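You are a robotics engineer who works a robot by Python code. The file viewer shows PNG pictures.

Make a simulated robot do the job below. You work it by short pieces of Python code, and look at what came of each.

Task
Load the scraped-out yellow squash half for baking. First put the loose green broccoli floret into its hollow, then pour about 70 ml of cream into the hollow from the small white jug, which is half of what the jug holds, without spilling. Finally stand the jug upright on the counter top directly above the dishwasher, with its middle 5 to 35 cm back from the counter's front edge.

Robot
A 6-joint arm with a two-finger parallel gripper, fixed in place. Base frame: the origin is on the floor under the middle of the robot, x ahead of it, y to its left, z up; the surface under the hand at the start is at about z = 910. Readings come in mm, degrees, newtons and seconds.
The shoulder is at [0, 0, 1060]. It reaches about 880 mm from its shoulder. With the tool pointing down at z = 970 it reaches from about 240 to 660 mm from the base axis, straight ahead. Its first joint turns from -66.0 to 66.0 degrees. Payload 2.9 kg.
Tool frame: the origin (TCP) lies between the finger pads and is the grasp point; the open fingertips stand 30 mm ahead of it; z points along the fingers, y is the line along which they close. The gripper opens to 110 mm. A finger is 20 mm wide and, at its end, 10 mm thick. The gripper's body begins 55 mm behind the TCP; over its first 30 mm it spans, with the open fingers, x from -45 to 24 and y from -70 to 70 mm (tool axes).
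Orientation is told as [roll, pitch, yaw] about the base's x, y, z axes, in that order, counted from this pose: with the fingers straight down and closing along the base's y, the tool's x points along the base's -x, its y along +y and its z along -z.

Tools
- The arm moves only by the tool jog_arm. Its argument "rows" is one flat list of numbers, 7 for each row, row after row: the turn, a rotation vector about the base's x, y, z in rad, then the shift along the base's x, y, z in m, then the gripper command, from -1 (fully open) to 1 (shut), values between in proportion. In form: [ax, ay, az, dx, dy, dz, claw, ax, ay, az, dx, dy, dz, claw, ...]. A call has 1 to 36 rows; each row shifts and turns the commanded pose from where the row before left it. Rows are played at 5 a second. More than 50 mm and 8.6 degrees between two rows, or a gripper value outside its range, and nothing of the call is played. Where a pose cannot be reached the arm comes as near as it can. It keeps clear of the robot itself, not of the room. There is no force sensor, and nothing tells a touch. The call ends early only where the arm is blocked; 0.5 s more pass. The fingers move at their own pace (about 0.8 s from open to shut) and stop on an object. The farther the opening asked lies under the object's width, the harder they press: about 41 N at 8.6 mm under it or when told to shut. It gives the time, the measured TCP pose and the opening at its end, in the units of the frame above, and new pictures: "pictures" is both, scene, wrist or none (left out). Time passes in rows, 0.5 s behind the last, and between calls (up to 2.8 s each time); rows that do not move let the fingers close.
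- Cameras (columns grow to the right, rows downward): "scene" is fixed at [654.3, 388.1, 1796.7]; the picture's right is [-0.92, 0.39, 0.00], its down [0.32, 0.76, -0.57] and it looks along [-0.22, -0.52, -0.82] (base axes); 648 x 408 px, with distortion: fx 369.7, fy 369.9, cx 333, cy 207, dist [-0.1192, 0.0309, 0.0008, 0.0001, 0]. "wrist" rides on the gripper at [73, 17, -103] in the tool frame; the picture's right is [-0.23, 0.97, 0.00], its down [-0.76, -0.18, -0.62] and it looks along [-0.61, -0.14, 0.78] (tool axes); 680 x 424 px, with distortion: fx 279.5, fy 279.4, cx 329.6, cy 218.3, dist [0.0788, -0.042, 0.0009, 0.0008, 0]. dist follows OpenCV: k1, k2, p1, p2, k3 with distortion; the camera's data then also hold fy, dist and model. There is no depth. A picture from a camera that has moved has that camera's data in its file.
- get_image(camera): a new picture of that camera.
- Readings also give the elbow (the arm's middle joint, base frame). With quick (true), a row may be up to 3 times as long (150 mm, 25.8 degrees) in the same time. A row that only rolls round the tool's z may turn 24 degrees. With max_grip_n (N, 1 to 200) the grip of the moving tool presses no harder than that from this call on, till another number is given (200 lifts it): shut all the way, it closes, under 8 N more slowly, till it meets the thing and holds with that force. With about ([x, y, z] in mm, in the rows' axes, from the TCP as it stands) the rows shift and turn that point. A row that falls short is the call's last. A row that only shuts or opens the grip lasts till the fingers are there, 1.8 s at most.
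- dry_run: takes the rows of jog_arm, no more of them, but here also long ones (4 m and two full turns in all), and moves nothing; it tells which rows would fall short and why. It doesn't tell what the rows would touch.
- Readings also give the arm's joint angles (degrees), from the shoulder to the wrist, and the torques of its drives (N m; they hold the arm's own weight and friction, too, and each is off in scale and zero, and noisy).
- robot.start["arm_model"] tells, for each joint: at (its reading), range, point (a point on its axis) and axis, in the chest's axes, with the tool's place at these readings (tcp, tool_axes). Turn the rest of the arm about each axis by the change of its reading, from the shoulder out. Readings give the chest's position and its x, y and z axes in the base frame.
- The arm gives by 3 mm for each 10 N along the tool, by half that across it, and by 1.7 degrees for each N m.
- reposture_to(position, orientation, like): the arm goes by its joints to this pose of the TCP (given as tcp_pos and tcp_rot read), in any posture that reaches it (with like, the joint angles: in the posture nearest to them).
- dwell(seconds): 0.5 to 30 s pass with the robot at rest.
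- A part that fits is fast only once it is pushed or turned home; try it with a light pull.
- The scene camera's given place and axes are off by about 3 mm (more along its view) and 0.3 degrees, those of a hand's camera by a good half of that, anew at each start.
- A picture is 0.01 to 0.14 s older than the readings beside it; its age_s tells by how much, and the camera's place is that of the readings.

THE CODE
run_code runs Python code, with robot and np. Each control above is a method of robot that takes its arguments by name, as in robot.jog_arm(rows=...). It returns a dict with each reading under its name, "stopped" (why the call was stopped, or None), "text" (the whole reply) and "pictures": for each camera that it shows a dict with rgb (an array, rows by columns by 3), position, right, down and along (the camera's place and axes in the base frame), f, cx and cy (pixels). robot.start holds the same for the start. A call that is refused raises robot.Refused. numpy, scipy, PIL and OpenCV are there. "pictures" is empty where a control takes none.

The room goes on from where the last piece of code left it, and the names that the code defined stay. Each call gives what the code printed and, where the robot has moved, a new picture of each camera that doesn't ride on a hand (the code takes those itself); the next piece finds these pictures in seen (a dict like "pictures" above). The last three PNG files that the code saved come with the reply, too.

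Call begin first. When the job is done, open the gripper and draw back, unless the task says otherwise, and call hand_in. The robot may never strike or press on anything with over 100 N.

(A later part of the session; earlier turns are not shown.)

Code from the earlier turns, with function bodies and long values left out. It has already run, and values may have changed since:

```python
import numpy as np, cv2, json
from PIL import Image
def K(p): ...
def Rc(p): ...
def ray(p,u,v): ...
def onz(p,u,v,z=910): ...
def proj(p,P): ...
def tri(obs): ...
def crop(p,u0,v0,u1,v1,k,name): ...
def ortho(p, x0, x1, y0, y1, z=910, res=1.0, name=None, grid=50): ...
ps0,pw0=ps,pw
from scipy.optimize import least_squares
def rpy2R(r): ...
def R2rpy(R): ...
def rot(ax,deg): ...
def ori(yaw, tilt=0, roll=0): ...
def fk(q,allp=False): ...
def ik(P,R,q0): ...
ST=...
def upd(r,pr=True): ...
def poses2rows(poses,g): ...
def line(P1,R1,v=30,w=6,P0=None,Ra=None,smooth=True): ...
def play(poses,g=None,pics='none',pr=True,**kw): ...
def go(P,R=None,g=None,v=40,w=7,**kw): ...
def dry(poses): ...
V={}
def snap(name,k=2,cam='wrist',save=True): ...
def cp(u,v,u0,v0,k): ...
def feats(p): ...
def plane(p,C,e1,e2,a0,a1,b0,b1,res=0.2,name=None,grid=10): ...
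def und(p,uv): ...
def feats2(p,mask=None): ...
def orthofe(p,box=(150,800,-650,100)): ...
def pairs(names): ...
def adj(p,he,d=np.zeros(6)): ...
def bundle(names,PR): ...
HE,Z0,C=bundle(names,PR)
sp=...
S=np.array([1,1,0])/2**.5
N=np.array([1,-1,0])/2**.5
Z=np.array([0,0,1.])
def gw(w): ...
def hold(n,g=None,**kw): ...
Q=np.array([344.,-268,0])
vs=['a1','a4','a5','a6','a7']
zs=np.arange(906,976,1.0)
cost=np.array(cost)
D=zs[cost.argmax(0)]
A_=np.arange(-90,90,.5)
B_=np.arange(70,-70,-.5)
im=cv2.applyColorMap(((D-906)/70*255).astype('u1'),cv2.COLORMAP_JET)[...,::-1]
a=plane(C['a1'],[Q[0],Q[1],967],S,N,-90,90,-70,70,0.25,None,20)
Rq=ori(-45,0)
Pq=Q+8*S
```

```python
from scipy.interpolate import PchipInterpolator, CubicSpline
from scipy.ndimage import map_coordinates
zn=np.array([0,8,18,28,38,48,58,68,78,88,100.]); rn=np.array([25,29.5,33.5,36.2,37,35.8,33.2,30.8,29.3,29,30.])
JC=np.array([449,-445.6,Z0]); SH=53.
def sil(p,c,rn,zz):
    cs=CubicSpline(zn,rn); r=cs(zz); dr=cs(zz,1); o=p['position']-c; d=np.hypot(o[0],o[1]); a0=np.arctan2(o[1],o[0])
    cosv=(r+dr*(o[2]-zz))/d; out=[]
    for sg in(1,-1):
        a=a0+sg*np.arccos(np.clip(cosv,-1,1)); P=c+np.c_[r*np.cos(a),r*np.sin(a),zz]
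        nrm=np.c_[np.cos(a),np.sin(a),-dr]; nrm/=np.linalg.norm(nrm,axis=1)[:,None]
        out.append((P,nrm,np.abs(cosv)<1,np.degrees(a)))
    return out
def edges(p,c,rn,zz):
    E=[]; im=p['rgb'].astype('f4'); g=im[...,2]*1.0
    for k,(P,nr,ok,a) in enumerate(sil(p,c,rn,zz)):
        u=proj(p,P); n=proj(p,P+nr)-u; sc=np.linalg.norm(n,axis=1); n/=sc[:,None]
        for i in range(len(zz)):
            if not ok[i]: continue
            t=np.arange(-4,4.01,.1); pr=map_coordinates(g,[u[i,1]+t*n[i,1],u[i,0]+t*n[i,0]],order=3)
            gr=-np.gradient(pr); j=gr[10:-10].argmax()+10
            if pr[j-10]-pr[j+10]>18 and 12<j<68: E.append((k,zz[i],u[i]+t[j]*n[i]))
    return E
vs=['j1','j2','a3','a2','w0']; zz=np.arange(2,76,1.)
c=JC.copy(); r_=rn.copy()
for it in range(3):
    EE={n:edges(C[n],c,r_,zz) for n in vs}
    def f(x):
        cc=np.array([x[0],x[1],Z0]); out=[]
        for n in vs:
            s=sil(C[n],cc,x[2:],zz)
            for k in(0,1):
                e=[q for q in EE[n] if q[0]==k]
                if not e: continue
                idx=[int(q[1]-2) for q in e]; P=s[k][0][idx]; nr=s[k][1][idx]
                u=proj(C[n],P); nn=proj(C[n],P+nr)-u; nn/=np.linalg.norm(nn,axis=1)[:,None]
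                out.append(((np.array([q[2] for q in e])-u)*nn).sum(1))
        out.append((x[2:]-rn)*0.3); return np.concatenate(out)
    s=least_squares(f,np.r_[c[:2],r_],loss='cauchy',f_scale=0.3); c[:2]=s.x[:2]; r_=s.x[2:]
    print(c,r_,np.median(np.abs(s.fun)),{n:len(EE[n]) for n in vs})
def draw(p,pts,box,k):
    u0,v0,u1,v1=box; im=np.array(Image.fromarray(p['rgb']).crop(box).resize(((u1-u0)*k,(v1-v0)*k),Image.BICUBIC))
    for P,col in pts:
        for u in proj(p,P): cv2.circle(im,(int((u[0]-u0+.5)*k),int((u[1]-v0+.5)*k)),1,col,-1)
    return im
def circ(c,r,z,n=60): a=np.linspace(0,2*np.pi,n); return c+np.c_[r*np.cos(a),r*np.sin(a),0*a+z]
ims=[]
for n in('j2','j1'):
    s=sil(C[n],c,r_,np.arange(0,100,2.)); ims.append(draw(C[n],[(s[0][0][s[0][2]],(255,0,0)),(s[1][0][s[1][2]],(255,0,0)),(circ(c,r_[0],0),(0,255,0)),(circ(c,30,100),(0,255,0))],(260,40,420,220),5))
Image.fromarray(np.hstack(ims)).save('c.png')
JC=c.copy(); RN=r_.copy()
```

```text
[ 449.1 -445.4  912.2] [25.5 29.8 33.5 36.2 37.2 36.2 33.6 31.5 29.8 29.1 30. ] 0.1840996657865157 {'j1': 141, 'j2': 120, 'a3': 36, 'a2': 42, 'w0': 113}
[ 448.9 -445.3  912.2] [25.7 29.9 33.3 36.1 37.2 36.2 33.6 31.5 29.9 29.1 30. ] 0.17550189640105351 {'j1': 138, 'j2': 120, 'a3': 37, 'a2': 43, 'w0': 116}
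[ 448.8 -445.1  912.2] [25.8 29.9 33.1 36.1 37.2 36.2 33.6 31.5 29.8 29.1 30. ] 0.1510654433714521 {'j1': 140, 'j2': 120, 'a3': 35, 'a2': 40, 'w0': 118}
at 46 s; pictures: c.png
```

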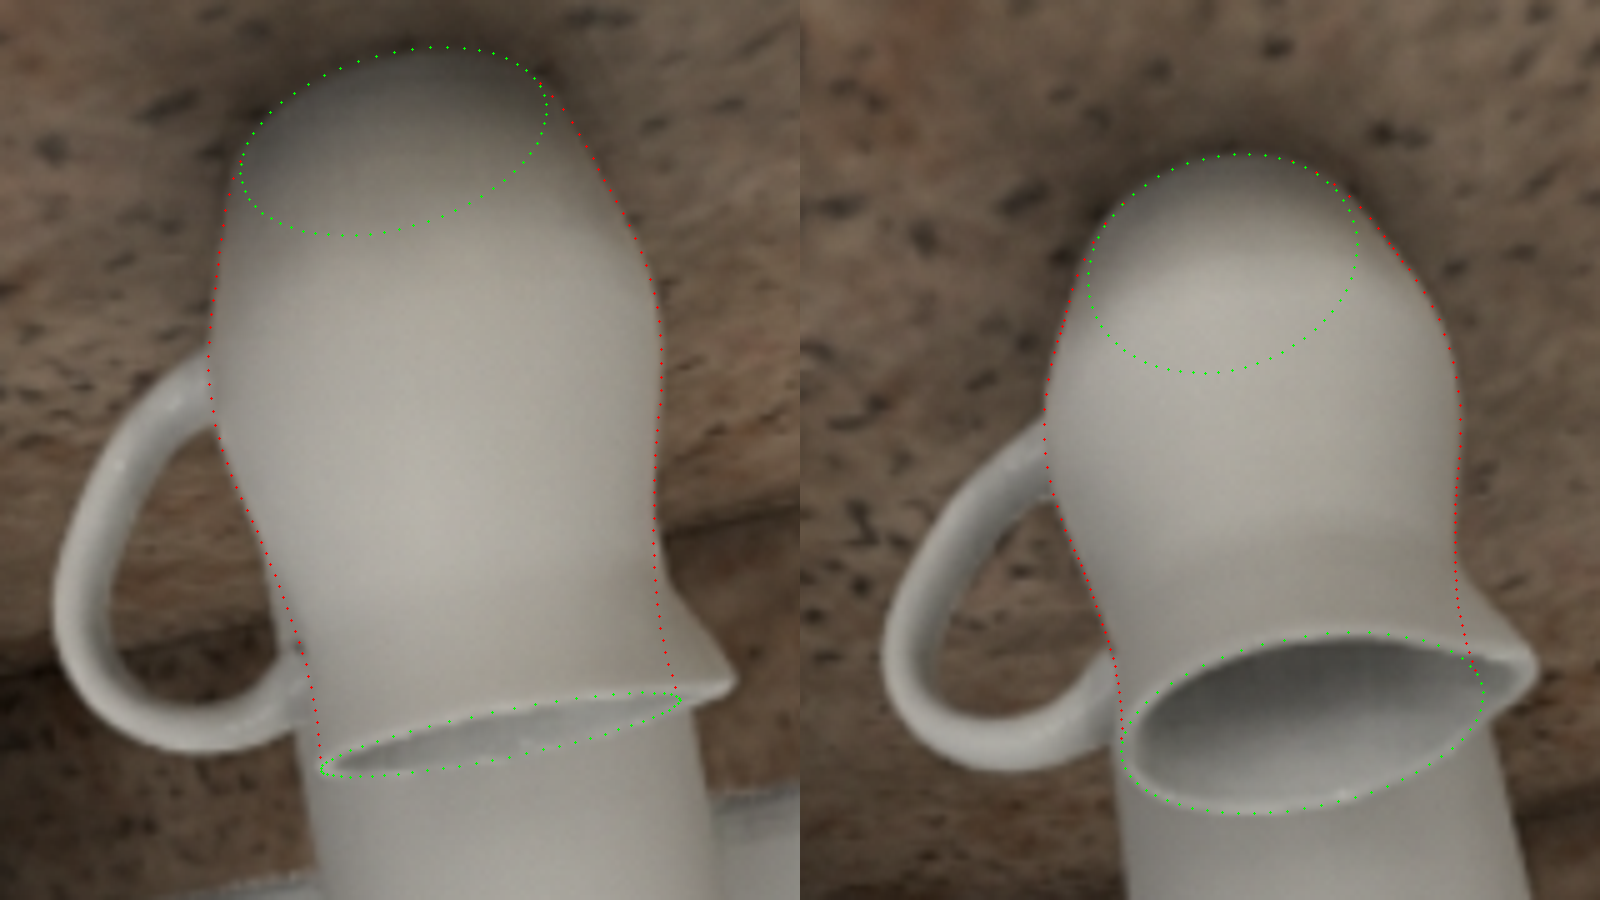

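```python
cs=CubicSpline(zn,RN)
def inner(wall=2.6,base=4,res=1.0,spout=True):
    g=np.arange(-40,40,res)+res/2; z=np.arange(base,100,res)+res/2
    X,Y,Zz=np.meshgrid(g,g,z,indexing='ij'); r=cs(Zz)-wall
    if spout:
        a=np.arctan2(Y,X); r=r+9*np.clip((Zz-78)/22,0,1)**1.3*np.exp(-(a/0.36)**2)
    m=np.hypot(X,Y)<r; return np.c_[X[m],Y[m],Zz[m]],res**3/1000
def wallx(z,wall=2.6,spout=True): return cs(z)-wall+(9*np.clip((z-78)/22,0,1)**1.3 if spout else 0)
def retained(th,pts,dv,wall=2.6,spout=True,liponly=False):
    t=np.radians(th); h=pts[:,2]*np.cos(t)-pts[:,0]*np.sin(t)
    z=np.arange(99 if liponly else 45,99.6,.5); hw=z*np.cos(t)-wallx(z,wall,spout)*np.sin(t)
    return (h<hw.max()).sum()*dv
for wall,base in[(2.6,4),(2.2,3),(3.2,5)]:
    pts,dv=inner(wall,base); zs_=np.sort(pts[:,2]); print(wall,base,'cap',round(len(pts)*dv),'level140',zs_[int(140/dv)],'level70',zs_[int(70/dv)])
    ths=np.arange(50,86,2.); print(ths)
    print(np.array([retained(t,pts,dv,wall) for t in ths]))
    print(np.array([retained(t,pts,dv,wall,True,True) for t in ths]))
    print(np.array([retained(t,pts,dv,wall,False,True) for t in ths]))
def enh(im,lo=50,hi=170): return np.clip((im.astype('f4')-lo)*255/(hi-lo),0,255).astype('u1')
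ims=[]
for n,box in(('a3',(300,135,410,235)),('a2',(305,160,415,260)),('w0',(115,110,225,210))):
    a=enh(draw(C[n],[],box,5)); b=enh(draw(C[n],[(circ(JC,cs(z)-2.6,z),col) for z,col in[(40,(255,0,0)),(48,(0,255,0)),(56,(0,0,255))]],box,5)); ims.append(np.vstack([a,b]))
Image.fromarray(np.hstack(ims)).save('c.png')
```

```text
2.6 4 cap 278 level140 47.5 level70 28.5
[50. 52. 54. 56. 58. 60. 62. 64. 66. 68. 70. 72. 74. 76. 78. 80. 82. 84.]
[159.2 149.2 138.7 127.6 116.6 105.5  95.   85.2  76.1  67.6  59.8  52.4
  45.4  39.3  33.4  28.   23.1  18.6]
[159.2 149.2 138.7 127.6 116.  104.6  93.2  82.2  71.5  61.4  51.8  42.7
  34.4  26.6  19.6  13.4   8.1   3.9]
[190.5 182.5 173.8 164.8 155.1 144.7 133.8 122.7 111.6 100.6  90.   79.5
  69.3  59.6  50.5  41.8  33.6  26. ]
2.2 3 cap 288 level140 46.5 level70 27.5
[50. 52. 54. 56. 58. 60. 62. 64. 66. 68. 70. 72. 74. 76. 78. 80. 82. 84.]
[163.9 153.6 142.9 131.4 119.7 108.6  97.9  87.7  78.3  69.5  61.2  53.8
  46.7  39.9  34.2  28.6  23.6  19. ]
[163.9 153.6 142.9 131.4 119.6 107.7  96.   84.6  73.6  63.1  53.2  43.9
  35.4  27.   20.1  13.7   8.3   4. ]
[196.  187.7 178.9 169.4 159.5 148.7 137.5 126.  114.5 103.2  92.   81.5
  71.1  61.2  51.7  42.7  34.3  26.5]
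3.2 5 cap 265 level140 49.5 level70 30.5
[50. 52. 54. 56. 58. 60. 62. 64. 66. 68. 70. 72. 74. 76. 78. 80. 82. 84.]
[153.5 143.9 133.9 123.3 112.3 102.   92.   82.6  73.8  65.6  57.8  50.9
  44.3  38.   32.6  27.4  22.7  18.4]
[153.5 143.9 133.9 123.3 112.3 101.2  90.2  79.6  69.3  59.5  50.2  41.5
  33.5  25.6  19.2  13.1   8.1   4. ]
[183.5 176.  167.9 159.2 150.1 140.1 129.6 118.9 108.2  97.7  87.2  77.4
  67.5  58.3  49.3  40.9  32.9  25.6]
at 46 s; pictures: c.png
```

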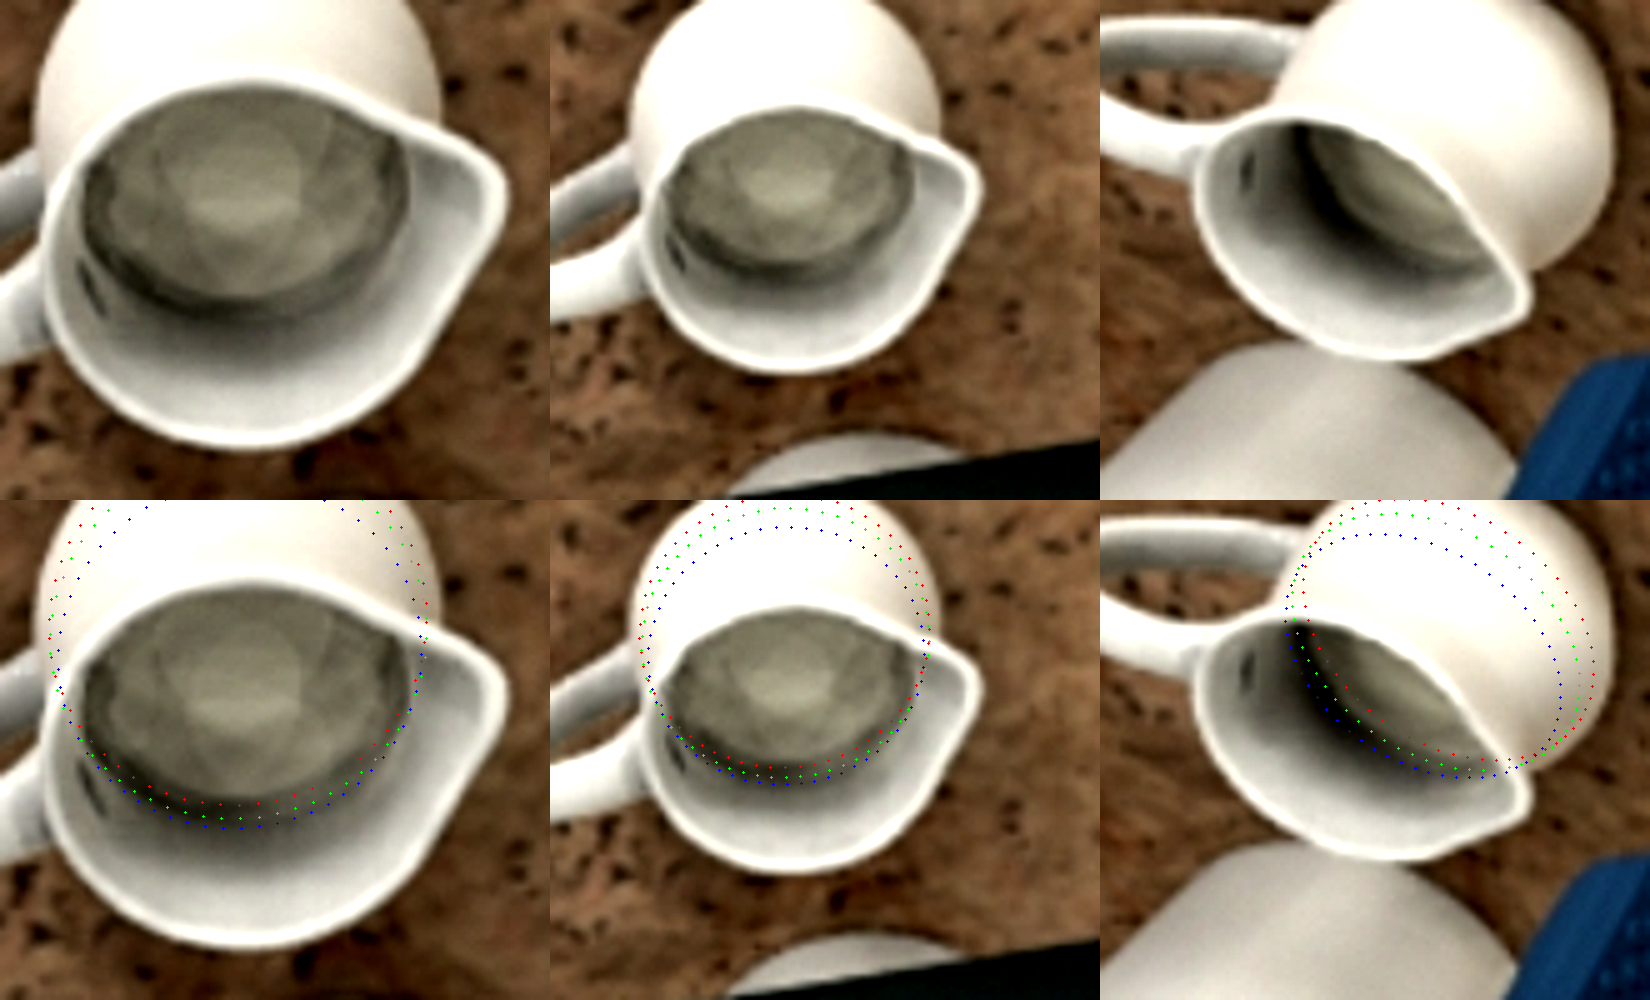

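```python
print('towel top',tri([(C['w0'],67.5,333.5),(ps0,235,77)]))
def tn(t,n,z): return t*S+n*N+z*Z
P1=tn(370,170,1040);R1=ori(-30,8);print(P1,ik(P1,R1,ST['q']))
go(tn(330,260,1130),ori(-25,0),g=-1.0,max_grip_n=40)
go(P1,R1); snap('d1')
C['d1']=adj(V['d1'],HE)
plane(C['d1'],tn(0,315,0),S,Z,-150,850,300,950,0.9,'c.png',100);
```

```text
towel top (array([ 562.6, -563.8, 1141.9]), [0.1, 0.1])
[ 381.8  141.4 1040. ] (array([-24.9,  15.3,   0. , 112.4,   9.7,  47.3,  47.5]), 2.235381781168137e-12)
t 48.9 pos [419.1, 49.3, 1131.1] rot [0.1, 0.0, -25.1] w 110.2 q [-6.6, 14.1, 0.0, 95.6, -0.3, 70.4, 31.9] tq [0.24, -9.77, 0.89, -5.59, -0.09, 0.01, 0.06] stop None err [ 1.9 -0.2  1.1] 0.14
t 50.6 pos [380.8, 140.9, 1039.7] rot [-0.1, -8.2, -29.9] w 110.2 q [-25.0, 15.3, 0.0, 112.4, 10.0, 47.3, 47.4] tq [-0.5, -10.21, 0.73, -5.25, 0.0, 0.07, 0.09] stop None err [-1.  -0.5 -0.3] 0.24
at 51 s; pictures: scene, d1.png, c.png
```

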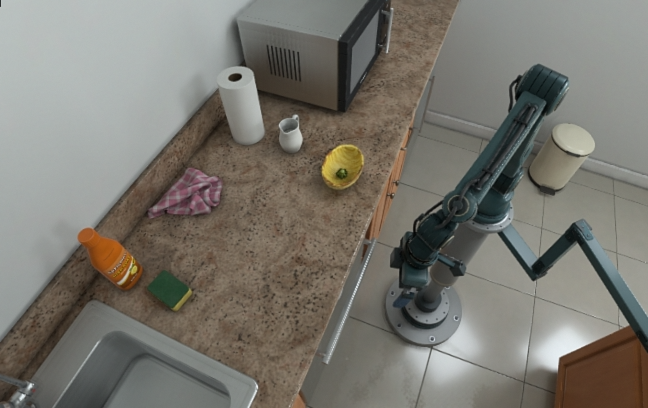

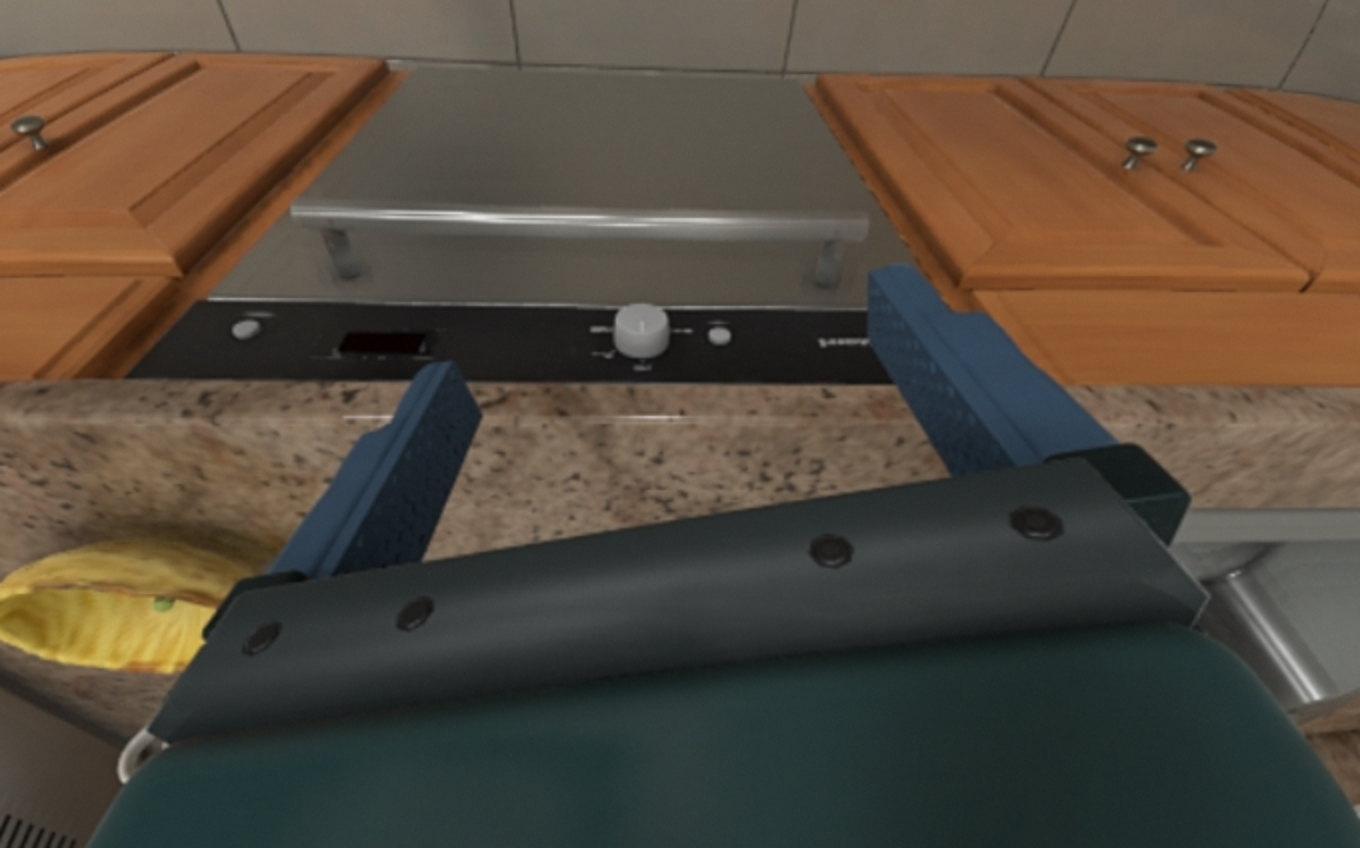

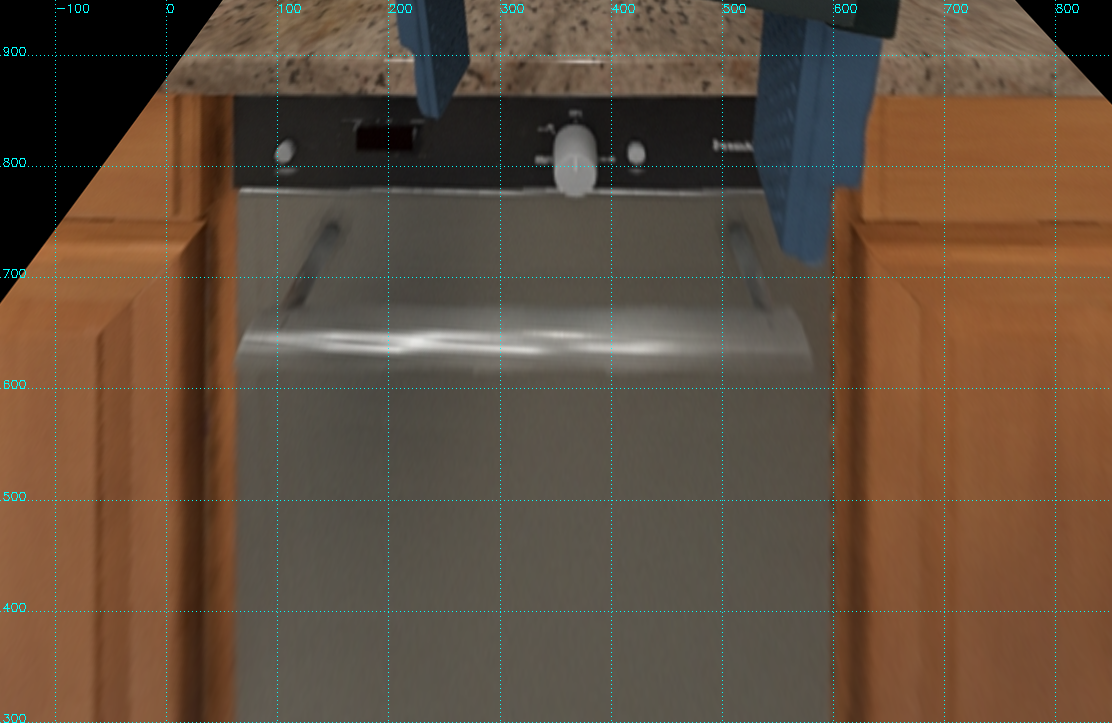

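```python
spv=sp[0]-JC; print('spout heading',np.degrees(np.arctan2(spv[1],spv[0])),np.hypot(*spv[:2]))
SH=52.; PHI=25.
def jugR(head,tilt=0): return rot(Z,head)@rot([0,1,0],tilt)
Rjt=ori(-180,-PHI)                      # tool axes in the jug frame
Pjt=np.array([0,0,38.5])-22*Rjt[:,2]    # TCP in the jug frame
LIP=np.array([38,0,99.])
def tool_from(pt_j,Pw,head,tilt=0):
    Rj=jugR(head,tilt); return np.array(Pw)+Rj@(Pjt-pt_j), Rj@Rjt
Pg,Rg=tool_from(np.zeros(3),JC,SH); print(Pg,R2rpy(Rg))
q=[50,60,0,30,-20,80,80]
for lab,(P,R) in [('grasp',(Pg,Rg)),('pre50',(Pg-50*Rg[:,2],Rg)),('pre100',(Pg-100*Rg[:,2],Rg)),('up90',(Pg+90*Z,Rg)),('up90in',(Pg+100*Z-40*N,Rg)),('up50',(Pg+50*Z,Rg))]:
    q,e=ik(P,R,q); pts=fk(q,True)[2]; print(lab,q,round(e,1),'wrist t,n,z',np.array([pts[5]@S,pts[5]@N,pts[5][2]]))
for th,lz in[(0,1080),(20,1060),(40,1025),(54,1005),(68,995),(78,995)]:
    P,R=tool_from(LIP,Q-35*S+lz*Z,45,th); q,e=ik(P,R,q); pts=fk(q,True)[2]; print(th,P,q,round(e,1),'wrist t,n,z',np.array([pts[5]@S,pts[5]@N,pts[5][2]]))
P,R=tool_from(np.zeros(3),tn(335,480,Z0),80); print(P,ik(P,R,q))
```

```text
spout heading 51.07542682171508 38.452471360104425
[ 443.1 -452.5  970.7] [   0.   25. -128.]
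grasp [ 58.2  67.4   0.   33.8 -73.5  65.5 142. ] 20.6 wrist t,n,z [ -84.8  616.4 1151.2]
pre50 [ 60.1  63.    0.   34.7 -75.5  65.9 143.5] 33.0 wrist t,n,z [-101.4  603.2 1193.6]
pre100 [ 61.9  59.    0.   35.2 -76.9  66.  144.4] 47.4 wrist t,n,z [-116.7  588.  1234.1]
up90 [ 58.5  59.    0.   35.2 -78.6  65.5 149.2] 39.5 wrist t,n,z [ -80.9  592.2 1234.6]
up90in [ 59.4  55.    0.   41.3 -84.   66.1 152.4] 23.2 wrist t,n,z [ -85.2  573.9 1247.9]
up50 [ 58.4  62.6   0.   34.8 -76.5  65.7 146.1] 30.2 wrist t,n,z [ -82.7  603.9 1198.3]
0 [ 285.8 -326.2 1039.4] [ 64.   26.4   0.  100.1 -41.3  54.6 104.9] 5.0 wrist t,n,z [-107.   434.1 1222.8]
20 [ 278.  -334.  1038.1] [ 53.8  21.7   0.  102.7  -8.9  56.   88.6] 0.0 wrist t,n,z [ -57.2  432.8 1238.3]
40 [ 275.2 -336.8 1024.3] [ 40.7  23.4   0.  104.7  23.9  50.5  75.6] 0.0 wrist t,n,z [   8.4  432.8 1218.5]
54 [ 276.4 -335.6 1019.4] [ 32.3  27.5   0.  104.6  43.   46.1  70.6] 0.0 wrist t,n,z [  55.5  432.8 1195.3]
68 [ 280.1 -331.9 1023.7] [ 25.2  32.9   0.  102.9  60.5  42.5  66.2] 0.0 wrist t,n,z [ 100.4  432.8 1170.7]
78 [ 284.2 -327.8 1032.8] [ 21.   37.3   0.  100.6  72.6  40.1  62.4] 0.0 wrist t,n,z [ 129.7  432.8 1153.9]
[ 574.7 -111.7  970.7] (array([ 24.1,  55.3,   0. ,  59.2, -55.4,  60.1, 126. ]), 2.7048071014418334e-13)
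at 51 s; pictures: none, as the robot has not moved
```

```python
SH=51.5
def setgrasp(psi,phi,flip=False,ahead=22):
    global Rjt,Pjt
    Rjt=ori(psi,phi) if flip else ori(-180+psi,-phi); Pjt=np.array([0,0,38.5])-ahead*Rjt[:,2]
def ikb(P,R):
    best=None
    az=-np.degrees(np.arctan2(P[1],P[0]))
    for q0 in([az,50,0,50,0,60,90],[az,50,0,50,0,60,-90],[az,50,0,50,-40,60,0]):
        q,e=ik(P,R,q0)
        if best is None or e<best[1]: best=(q,e)
        if e<0.01: break
    return best
for psi in(0,-15,-30):
    for phi in(0,10,20,30):
        setgrasp(psi,phi); Pg,Rg=tool_from(np.zeros(3),JC,SH)
        o=[ikb(P,Rg) for P in(Pg,Pg-75*Rg[:,2],Pg+70*Z-30*N)]
        print(psi,phi,[round(e,1) for q,e in o],o[0][0],o[1][0])
```

```text
0 0 [0.0, 0.0, 0.0] [44.8 57.2  0.  49.3  0.  73.5 83.7] [44.8 55.3  0.  39.4  0.  85.3 83.7]
0 10 [0.0, 0.0, 0.0] [ 43.2  75.3   0.   11.5  67.8 100.8  17.7] [ 45.6  68.2   0.   12.9  44.8 104.2  38.9]
0 20 [2.4, 10.2, 0.0] [ 46.7  80.2   0.    2.   62.9 112.1  20.3] [ 49.4  74.1   0.    2.   50.6 114.7  31.1]
0 30 [23.6, 33.4, 19.2] [ 47.9  79.1   0.    6.2  74.5 115.    7.6] [ 51.   72.3   0.    8.6  66.  115.   14.2]
-15 0 [0.0, 0.0, 0.0] [44.8 57.2  0.  49.3  0.  73.5 98.7] [44.8 55.3  0.  39.4  0.  85.3 98.7]
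-15 10 [0.0, 9.5, 0.0] [ 51.1  58.2   0.   48.4 -31.1  70.4 122. ] [ 53.6  56.3   0.   39.  -51.3  78.  141. ]
-15 20 [0.0, 14.7, 0.0] [ 56.5  63.4   0.   40.3 -59.1  66.5 143.7] [ 59.3  59.    0.   36.5 -70.9  69.  154.8]
-15 30 [2.3, 17.0, 0.6] [ 60.4  69.6   0.   30.4 -78.6  59.6 159.2] [ 64.   63.4   0.   31.6 -83.8  59.9 163. ]
-30 0 [0.0, 0.0, 0.0] [ 44.8  57.2   0.   49.3   0.   73.5 113.7] [ 44.8  55.3   0.   39.4   0.   85.3 113.7]
-30 10 [0.0, 0.0, 0.0] [ 50.3  55.1   0.   54.5 -23.4  65.4 129.9] [ 53.5  55.3   0.   40.6 -48.9  77.1 153.4]
-30 20 [0.0, 0.0, 0.0] [ 54.9  54.7   0.   57.9 -37.4  56.8 137. ] [ 58.4  52.4   0.   49.4 -53.3  65.2 151.4]
-30 30 [0.0, 0.0, 0.0] [ 58.9  55.3   0.   60.6 -47.5  48.  140. ] [ 63.3  51.9   0.   55.  -59.2  54.6 149.9]
at 51 s; pictures: none, as the robot has not moved
```

```python
def boxpts(x,y,z): return np.array([[a,b,c] for a in x for b in y for c in z],float)
BODY=np.vstack([boxpts([-45,24],[-70,0,70],[-55,-85]),boxpts([-50,50],[-60,60],[-120,-200,-240])]); CAM=boxpts([55,100],[-10,45],[-85,-135]); FING=boxpts([-10,10],[-55,55],[30,-55])
JP=np.vstack([circ(np.zeros(3),cs(z),z,24) for z in range(0,101,10)])
for psi,phi in[(0,0),(-30,20),(-30,25),(-25,20)]:
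  setgrasp(psi,phi)
  for h in(15,30,45,60):
    q=[50,30,0,90,-20,60,100];out=[]
    d=np.array([np.cos(np.radians(h)),np.sin(np.radians(h)),0])
    for th,lz in[(0,1080),(20,1060),(40,1025),(54,1002),(68,995),(78,995)]:
        L=Q-30*d+lz*Z;P,R=tool_from(LIP,L,h,th); q,e=ik(P,R,q); out.append((q.round().astype(int)[[0,4,5,6]].tolist(),round(e)))
        if th==68: zmin=[int((P+X@R.T)[:,2].min()) for X in(BODY,CAM,FING)]
    print(psi,phi,h,out[0],out[3],out[4],out[5],zmin)
  print('lip in tool',Rjt.T@(LIP-Pjt),'handle/rim z_tool',min((Rjt.T@(np.array(p)-Pjt))[2] for p in list(circ(np.zeros(3),30,100))+[[-42,6,93],[-50,6,92],[-58,6,88],[-42,-6,93],[-50,-6,92],[-58,-6,88]]))
```

```text
0 0 15 ([46, 0, 54, 119], 0) ([23, 84, 59, 71], 11) ([21, 84, 54, 74], 48) ([19, 84, 50, 76], 78) [1014, 954, 995]
0 0 30 ([47, 0, 55, 103], 0) ([22, 80, 50, 66], 0) ([19, 84, 44, 69], 27) ([17, 84, 40, 71], 56) [1014, 954, 995]
0 0 45 ([47, 0, 56, 88], 0) ([21, 71, 39, 66], 0) ([17, 84, 34, 64], 3) ([16, 84, 29, 68], 31) [1014, 954, 995]
0 0 60 ([47, 0, 57, 73], 0) ([20, 64, 27, 64], 0) ([16, 77, 22, 66], 0) ([14, 84, 19, 67], 6) [1014, 954, 995]
lip in tool [ 38.    0.  -38.5] handle/rim z_tool -39.5
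-30 20 15 ([55, -15, 31, 149], 0) ([25, 55, 52, 123], 0) ([21, 78, 53, 107], 0) ([19, 84, 51, 102], 18) [1008, 1007, 970]
-30 20 30 ([59, -21, 36, 136], 0) ([26, 51, 42, 114], 0) ([20, 69, 42, 106], 0) ([17, 82, 41, 98], 0) [1008, 1007, 970]
-30 20 45 ([60, -27, 43, 124], 0) ([27, 46, 32, 105], 0) ([20, 62, 30, 102], 0) ([17, 73, 29, 99], 0) [1008, 1007, 970]
-30 20 60 ([60, -32, 50, 115], 0) ([29, 40, 23, 95], 0) ([22, 55, 18, 96], 0) ([17, 65, 16, 97], 0) [1008, 1007, 970]
lip in tool [ 51.6 -19.  -23.6] handle/rim z_tool -46.04160086088428
-30 25 15 ([58, -18, 25, 148], 0) ([26, 49, 48, 127], 0) ([21, 70, 52, 113], 0) ([18, 84, 51, 101], 3) [1013, 1018, 970]
-30 25 30 ([62, -26, 32, 135], 0) ([27, 45, 39, 117], 0) ([21, 63, 40, 109], 0) ([18, 75, 40, 102], 0) [1013, 1018, 970]
-30 25 45 ([64, -32, 39, 124], 0) ([29, 40, 30, 106], 0) ([22, 56, 28, 103], 0) ([18, 67, 28, 101], 0) [1013, 1018, 970]
-30 25 60 ([64, -38, 47, 116], 0) ([32, 33, 22, 94], 0) ([24, 49, 17, 95], 0) ([19, 60, 14, 96], 0) [1013, 1018, 970]
lip in tool [ 55.4 -19.  -18.9] handle/rim z_tool -46.40399713131333
-25 20 15 ([56, -17, 32, 145], 0) ([26, 55, 53, 118], 0) ([21, 78, 55, 101], 0) ([19, 84, 52, 97], 19) [1013, 1005, 974]
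-25 20 30 ([60, -23, 38, 132], 0) ([26, 51, 44, 109], 0) ([21, 69, 44, 100], 0) ([18, 82, 43, 92], 0) [1013, 1005, 974]
-25 20 45 ([61, -28, 45, 120], 0) ([27, 46, 34, 99], 0) ([21, 62, 32, 96], 0) ([17, 73, 31, 93], 0) [1013, 1005, 974]
-25 20 60 ([61, -33, 52, 111], 0) ([29, 40, 25, 89], 0) ([22, 55, 20, 90], 0) ([17, 65, 18, 91], 0) [1013, 1005, 974]
lip in tool [ 53.1 -16.1 -23.1] handle/rim z_tool -46.04226284538563
at 51 s; pictures: none, as the robot has not moved
```

```python
setgrasp(-30,20); Pg,Rg=tool_from(np.zeros(3),JC,SH); zg=Rg[:,2]
Ppre=Pg-90*zg
W=[(np.array([420,-20,1130.]),ori(-50,0)),(np.array([430,-300,1130.]),rot(Z,-45)@rot(S,0)@ori(-70,0)),(Ppre+[0,25,25],Rg),(Ppre,Rg)]
poses=[];P0,Ra=ST['P'],ST['R']
for P,R in W: poses+=line(P,R,40,7,P0,Ra);P0,Ra=P,R
q=ST['q']
for P,R in poses[::3]+poses[-1:]:
    q,e=ik(P,R,q);pts=fk(q,True)[2]; print(P,q,round(e,1),np.array([pts[5]@S,pts[5]@N,pts[5][2]]))
dry(W+[(Pg,Rg)]);
```

```text
[ 383.3  135.3 1043.4] [-23.8  15.    0.  112.1   9.4  48.   47.4] 0.0 [ 359.9  149.4 1242.6]
[ 400.9   60.7 1085. ] [-10.8  12.6   0.  106.6   5.4  57.9  46.1] 0.0 [ 324.   226.8 1285.5]
[ 418.5  -13.9 1126.6] [ 1.8 13.7  0.  96.9  0.5 69.2 46.9] 0.0 [ 286.1  304.8 1327.6]
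[ 420.4  -32.1 1130. ] [ 4.4 14.1  0.  95.7  0.  70.2 48.4] 0.0 [ 274.6  320.1 1331. ]
[ 422.5  -90.  1130. ] [12.1 15.7  0.  93.5  0.  70.9 54.2] 0.0 [ 235.1  362.5 1331. ]
[ 425.5 -174.6 1130. ] [22.4 20.   0.  87.2  0.  72.9 63.5] 0.0 [ 177.4  424.5 1331. ]
[ 428.3 -253.7 1130. ] [30.7 26.1  0.  77.7  0.  76.2 73.6] 0.0 [ 123.5  482.3 1331. ]
[ 429.9 -296.9 1130. ] [34.7 30.3  0.  70.8  0.  78.9 79.6] 0.0 [  94.  514. 1331.]
[ 428.7 -310.6 1126.1] [37.5 31.5  0.  69.6 -8.1 78.5 88.8] 0.0 [  77.7  522.5 1327. ]
[ 422.8 -357.5 1109. ] [ 47.   36.9   0.   64.  -35.5  75.  121.1] 0.0 [  16.1  546.  1307.6]
[ 416.1 -411.  1089.4] [ 55.   44.2   0.   55.8 -53.   69.3 147.4] 0.0 [ -50.8  565.5 1282. ]
[ 413.2 -434.2 1081. ] [ 57.8  47.2   0.   52.3 -57.1  66.4 156.1] 0.0 [ -77.9  571.8 1269.8]
[ 413.2 -459.2 1056. ] [ 59.3  53.6   0.   44.3 -61.5  67.4 159.3] 0.0 [ -95.6  589.5 1244.8]
every row is in reach
at 51 s; pictures: scene
```

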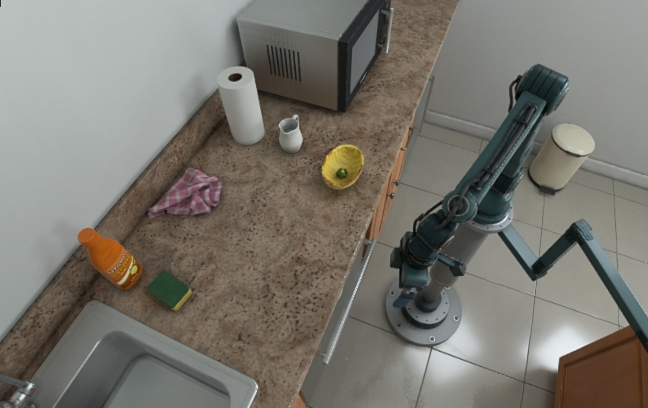

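```python
play(poses); snap('g1',save=False); C['g1']=adj(V['g1'],HE)
def jugmodel(Pj,Rj):
    T=lambda X:Pj+X@Rj.T
    return [(T(circ(np.zeros(3),30,100)),(0,255,0)),(T(circ(np.zeros(3),37.2,38)),(255,0,0)),(T(np.array([LIP])),(0,0,255))]
Image.fromarray(draw(C['g1'],jugmodel(JC,jugR(SH)),(0,0,680,424),2)).save('c.png')
```

```text
t 58.3 pos [413.8, -460.6, 1054.7] rot [0.1, 19.7, -158.3] w 110.2 q [59.3, 53.7, 0.0, 44.1, -61.4, 67.6, 159.1] tq [-0.04, -17.78, 0.68, -5.23, -0.07, -0.3, -0.01] stop None err [ 0.6 -1.4 -1.3] 0.36
at 58 s; pictures: scene, c.png
```

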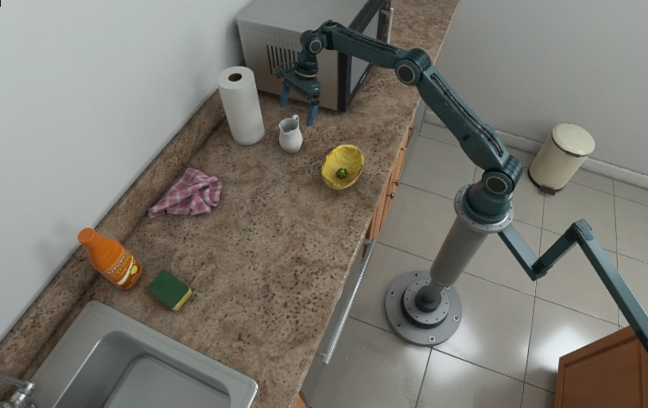

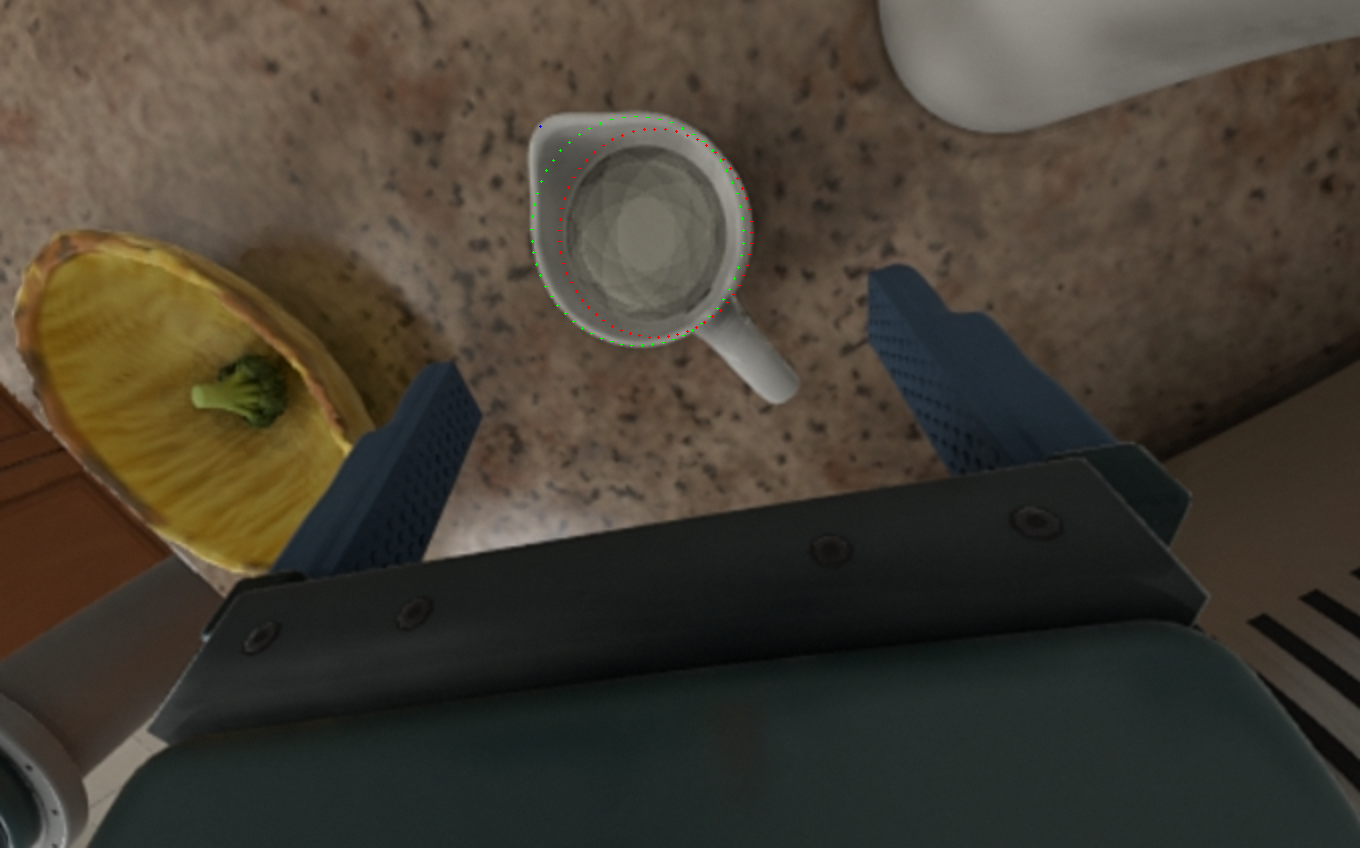

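```python
go(Pg-35*zg,v=15); snap('g2',save=False); C['g2']=adj(V['g2'],HE)
go(Pg,v=10); snap('g3',save=False); C['g3']=adj(V['g3'],HE)
Image.fromarray(np.hstack([draw(C[n],jugmodel(JC,jugR(SH)),(190,0,480,300),3) for n in('g2','g3')])).save('c.png')
```

```text
t 59.7 pos [430.3, -452.6, 1003.8] rot [0.1, 19.7, -158.3] w 110.2 q [56.3, 52.8, 0.0, 55.6, -42.2, 60.5, 141.1] tq [-0.17, -17.32, 0.86, -5.42, -0.2, -0.3, -0.01] stop None err [-0.4 -0.3 -0.5] 0.36
t 61.2 pos [441.8, -446.6, 971.0] rot [0.1, 19.7, -158.3] w 110.2 q [54.8, 54.4, 0.0, 58.4, -36.8, 56.7, 136.4] tq [-0.02, -17.34, 0.72, -5.21, -0.25, -0.31, -0.02] stop None err [-0.   1.3 -0.4] 0.36
at 61 s; pictures: scene, c.png
```

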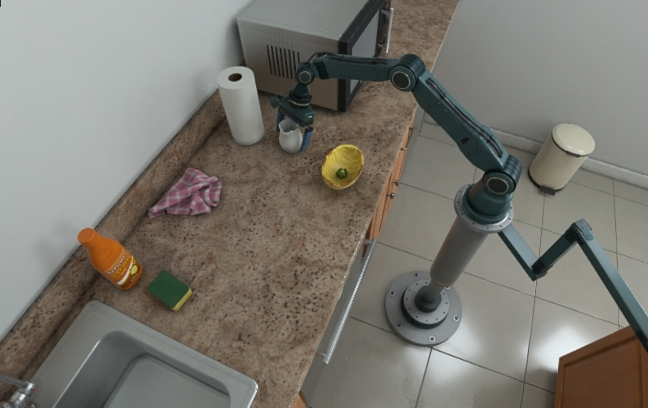

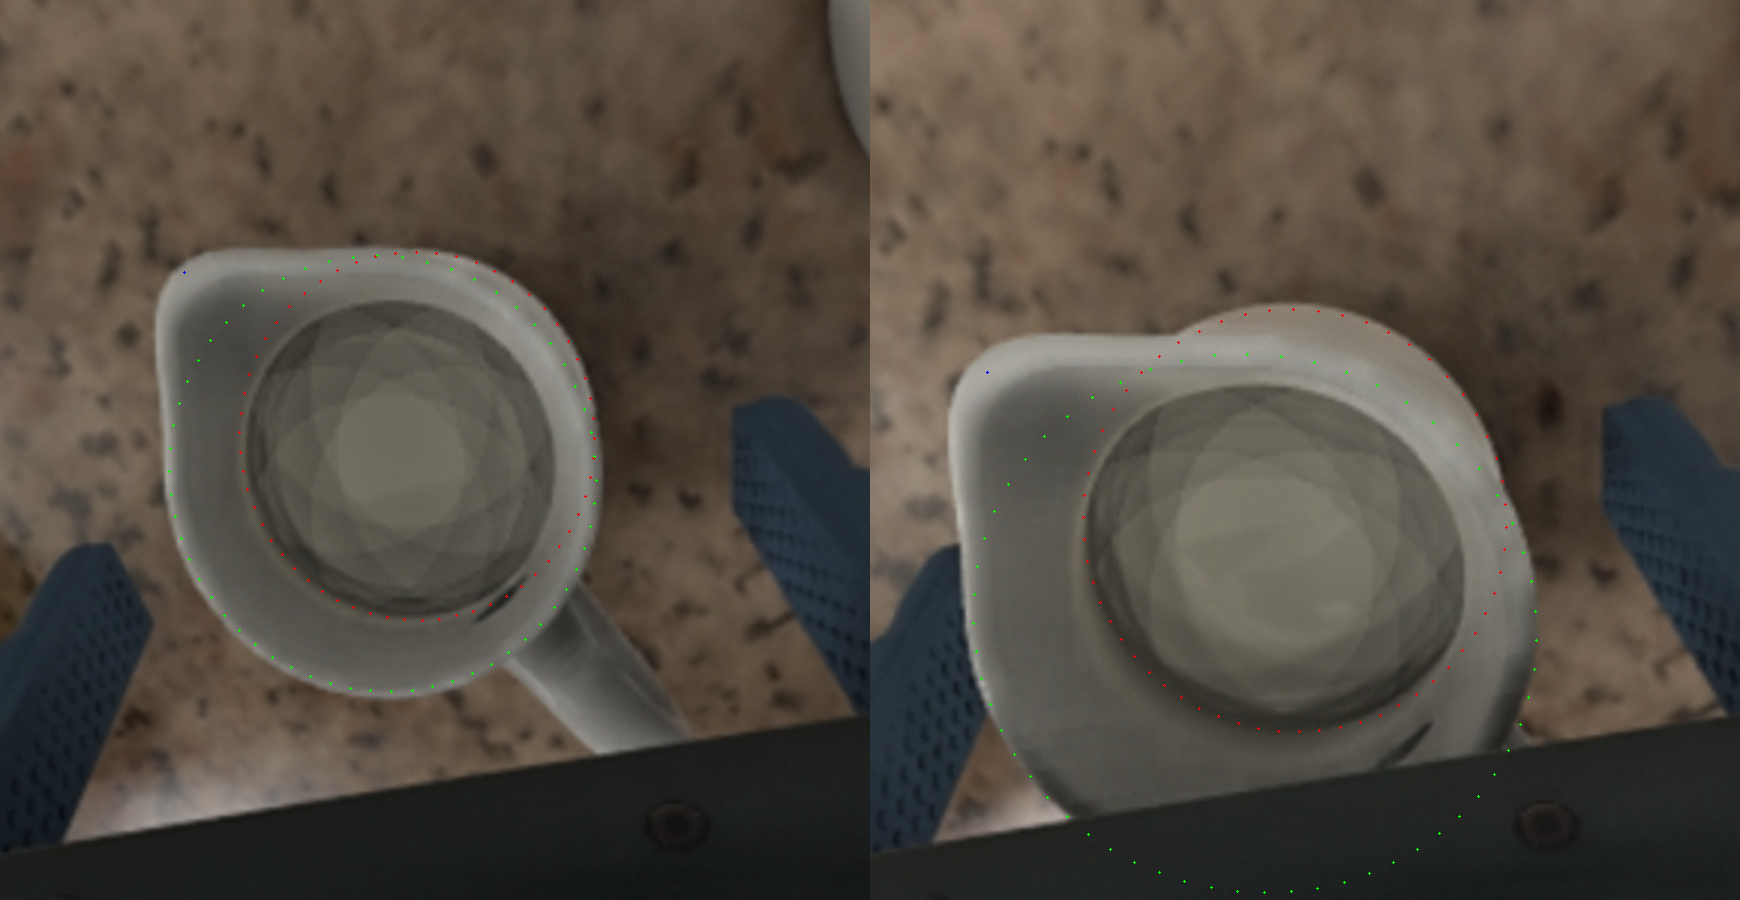

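```python
go(Pg+1.0*Rg[:,0],g=gw(84),v=5)
hold(7,g=1.0,max_grip_n=35); snap('g4',save=False)
Pg2=ST['Pm'].copy(); Rg2=ST['Rm'].copy(); Pgc=ST['P'].copy()
go(ST['P']+[0,0,25],v=6); snap('g5',save=False)
for n in('g4','g5'): C[n]=adj(V[n],HE)
Image.fromarray(np.hstack([draw(C[n],[],(190,0,480,300),3) for n in('g4','g5')])).save('c.png')
```

```text
t 62.0 pos [443.7, -447.2, 971.8] rot [0.1, 19.7, -158.3] w 84.2 q [54.6, 54.6, 0.0, 58.0, -36.9, 56.8, 136.7] tq [0.1, -17.79, 0.89, -5.46, -0.3, -0.2, 0.02] stop None err [1.  0.3 0.1] 0.36
t 64.2 pos [443.6, -447.2, 971.8] rot [0.1, 19.7, -158.3] w 73.7 q [54.6, 54.6, 0.0, 58.0, -37.0, 56.9, 136.7] tq [-0.02, -17.47, 0.77, -5.58, -0.32, -0.19, 0.02] stop None err [0.9 0.3 0.1] 0.36
t 65.8 pos [443.0, -446.6, 995.4] rot [0.1, 19.7, -158.3] w 73.7 q [54.9, 53.7, 0.0, 55.1, -40.9, 59.9, 141.0] tq [0.23, -19.58, 0.61, -6.88, -0.49, -0.34, 0.06] stop None err [ 0.3  0.9 -1.3] 0.36
at 66 s; pictures: scene, c.png
```

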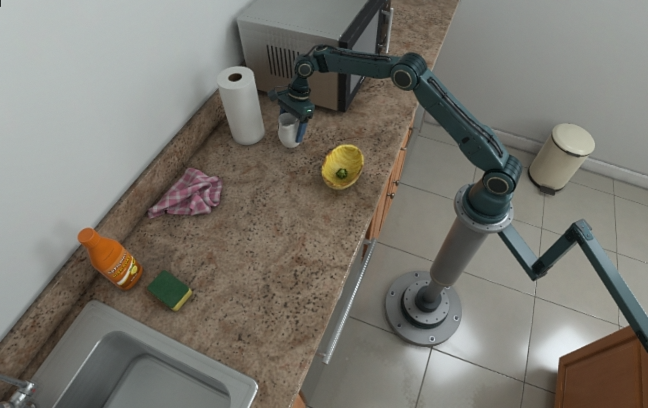

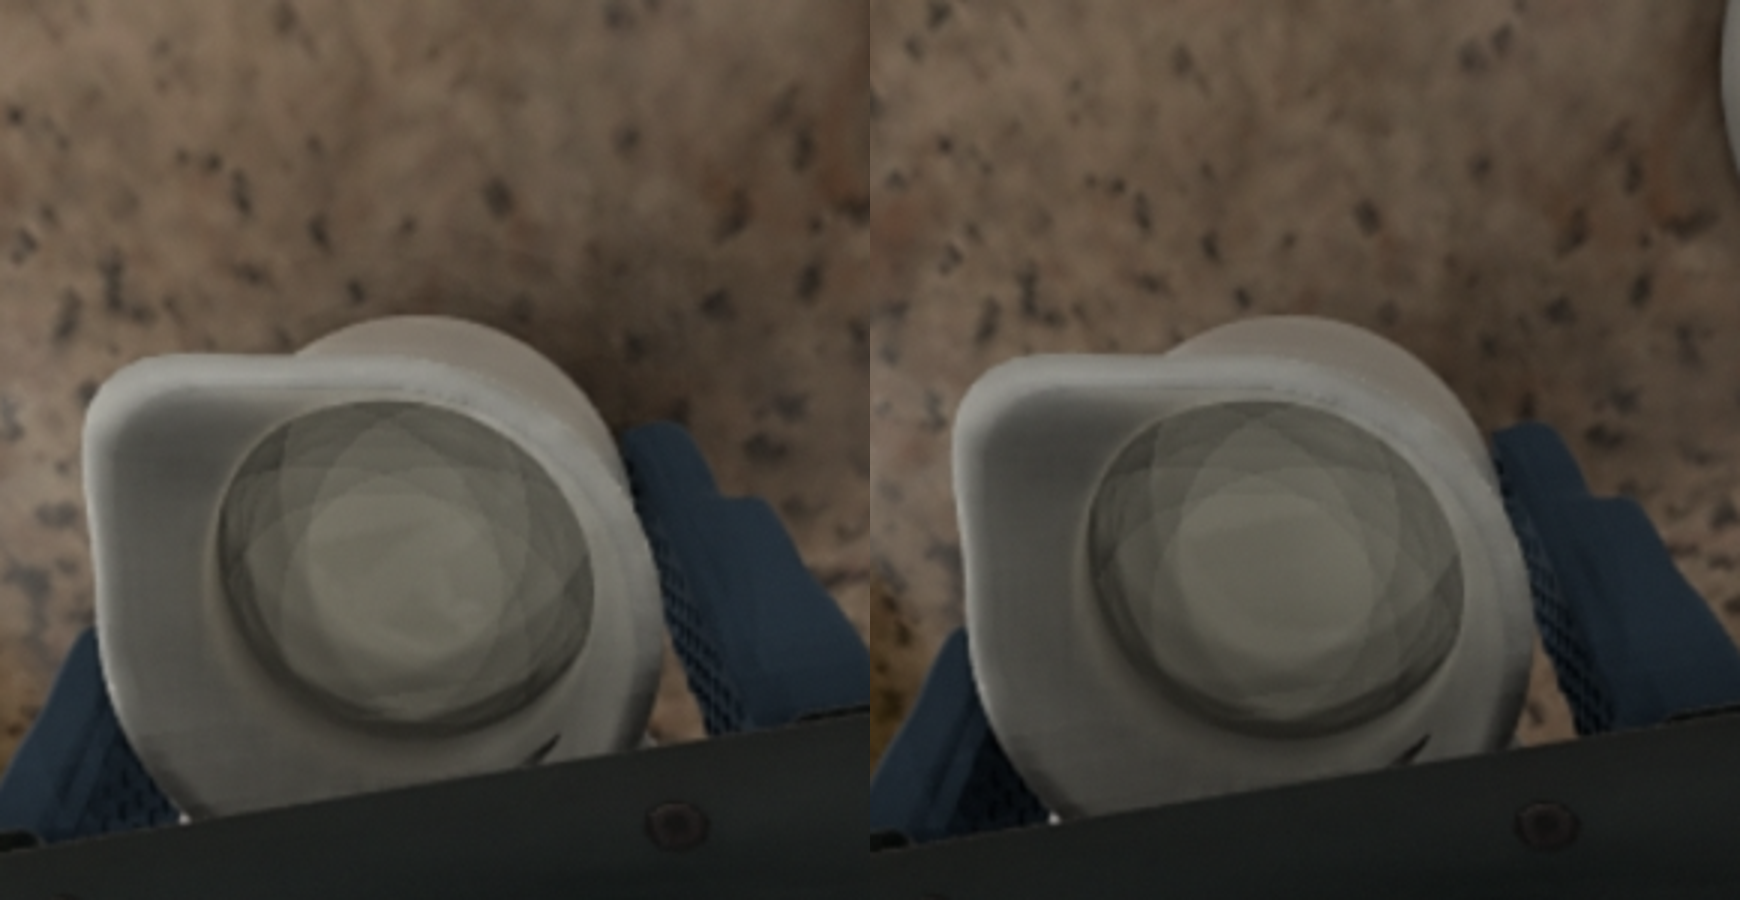

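```python
Rj0=jugR(SH); Rjt=Rj0.T@Rg2; Pjt=Rj0.T@(Pg2-JC)
FING=np.array([[x,y,z] for x in(-10,10) for y in(-52,-37,37,52) for z in range(-55,31,5)],float)
JP=np.vstack([circ(np.zeros(3),cs(z),z,48) for z in range(0,101,3)])
LS=-28; HP=45
def lipz(th,marg=11):
    P,R=tool_from(LIP,Q+LS*S,HP,th); Rj=jugR(HP,th)
    X=np.vstack([Q+LS*S+(JP-LIP)@Rj.T,P+FING@R.T,P+BODY@R.T,P+CAM@R.T]); s=(X-Q)@S; n=(X-Q)@N
    m=(s/92)**2+(n/66)**2<1
    return max(969+marg-X[m,2].min(),985)
TH=np.arange(0,82,2.); LZ=np.array([lipz(t) for t in TH]); LZ=np.polyval(np.polyfit(TH,LZ,5),TH)+0.5; print(np.c_[TH,LZ][::3].T)
def pp(th): return tool_from(LIP,Q+LS*S+np.interp(th,TH,LZ)*Z,HP,th)
P0_,R0_=pp(0); print(P0_)
Pu=ST['P']+[-22,22,45]
poses=line(Pu,ST['R'],12,3); Pa=P0_+[0,0,6]; Pm_=np.array([370,-385,Pa[2]])
poses+=line(Pm_,ST['R'],16,3,Pu,ST['R']); poses+=line(Pa,R0_,16,3,Pm_,ST['R'])
q=ST['q']
for P,R in poses[::3]+poses[-1:]:
    q,e=ik(P,R,q);pts=fk(q,True)[2]; print(P,q,round(e,1),np.array([pts[5]@S,pts[5]@N,pts[5][2]]))
dry(poses[::2]+[pp(t) for t in(0,20,40,54,68,76)]);
```

```text
[[   0.     6.    12.    18.    24.    30.    36.    42.    48.    54.
    60.    66.    72.    78. ]
 [1080.  1077.2 1074.9 1071.4 1066.2 1059.1 1050.5 1041.  1031.3 1022.1
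  1013.9 1006.8 1000.1  992.9]]
[ 291.9 -316.1 1040.6]
[ 441.9 -446.7  998.5] [ 55.1  53.5   0.   55.2 -41.5  59.9 141.6] 0.0 [ -66.5  601.  1187.3]
[ 431.7 -436.5 1019.2] [ 55.4  49.6   0.   59.2 -41.6  59.9 141.4] 0.0 [ -66.5  586.6 1208.1]
[ 421.5 -426.4 1040. ] [ 55.7  45.9   0.   62.5 -42.2  60.2 141.8] 0.0 [ -66.5  572.2 1228.9]
[ 411.2 -417.9 1042.7] [ 55.9  43.1   0.   67.3 -40.   58.7 139. ] 0.0 [ -67.9  558.9 1231.5]
[ 379.5 -392.6 1045.7] [ 56.8  35.9   0.   80.1 -35.2  54.5 132.3] 0.0 [ -72.4  518.6 1234.5]
[ 368.4 -383.6 1046.6] [ 57.2  33.6   0.   84.  -34.   53.2 130.6] 0.0 [ -73.8  504.3 1235.4]
[ 347.2 -364.9 1046.6] [ 57.7  29.1   0.   91.9 -31.2  50.1 128.4] 0.0 [ -74.4  474.2 1235.5]
[ 314.7 -336.3 1046.6] [ 58.8  22.6   0.  102.6 -28.2  46.1 126.2] 0.0 [ -75.3  428.3 1235.7]
[ 293.5 -317.5 1046.6] [ 59.7  18.5   0.  109.  -26.8  43.8 125.2] 0.0 [ -75.8  398.2 1235.8]
[ 291.9 -316.1 1046.6] [ 59.7  18.2   0.  109.4 -26.7  43.7 125.2] 0.0 [ -75.8  396.  1235.8]
every row is in reach
at 66 s; pictures: scene
```

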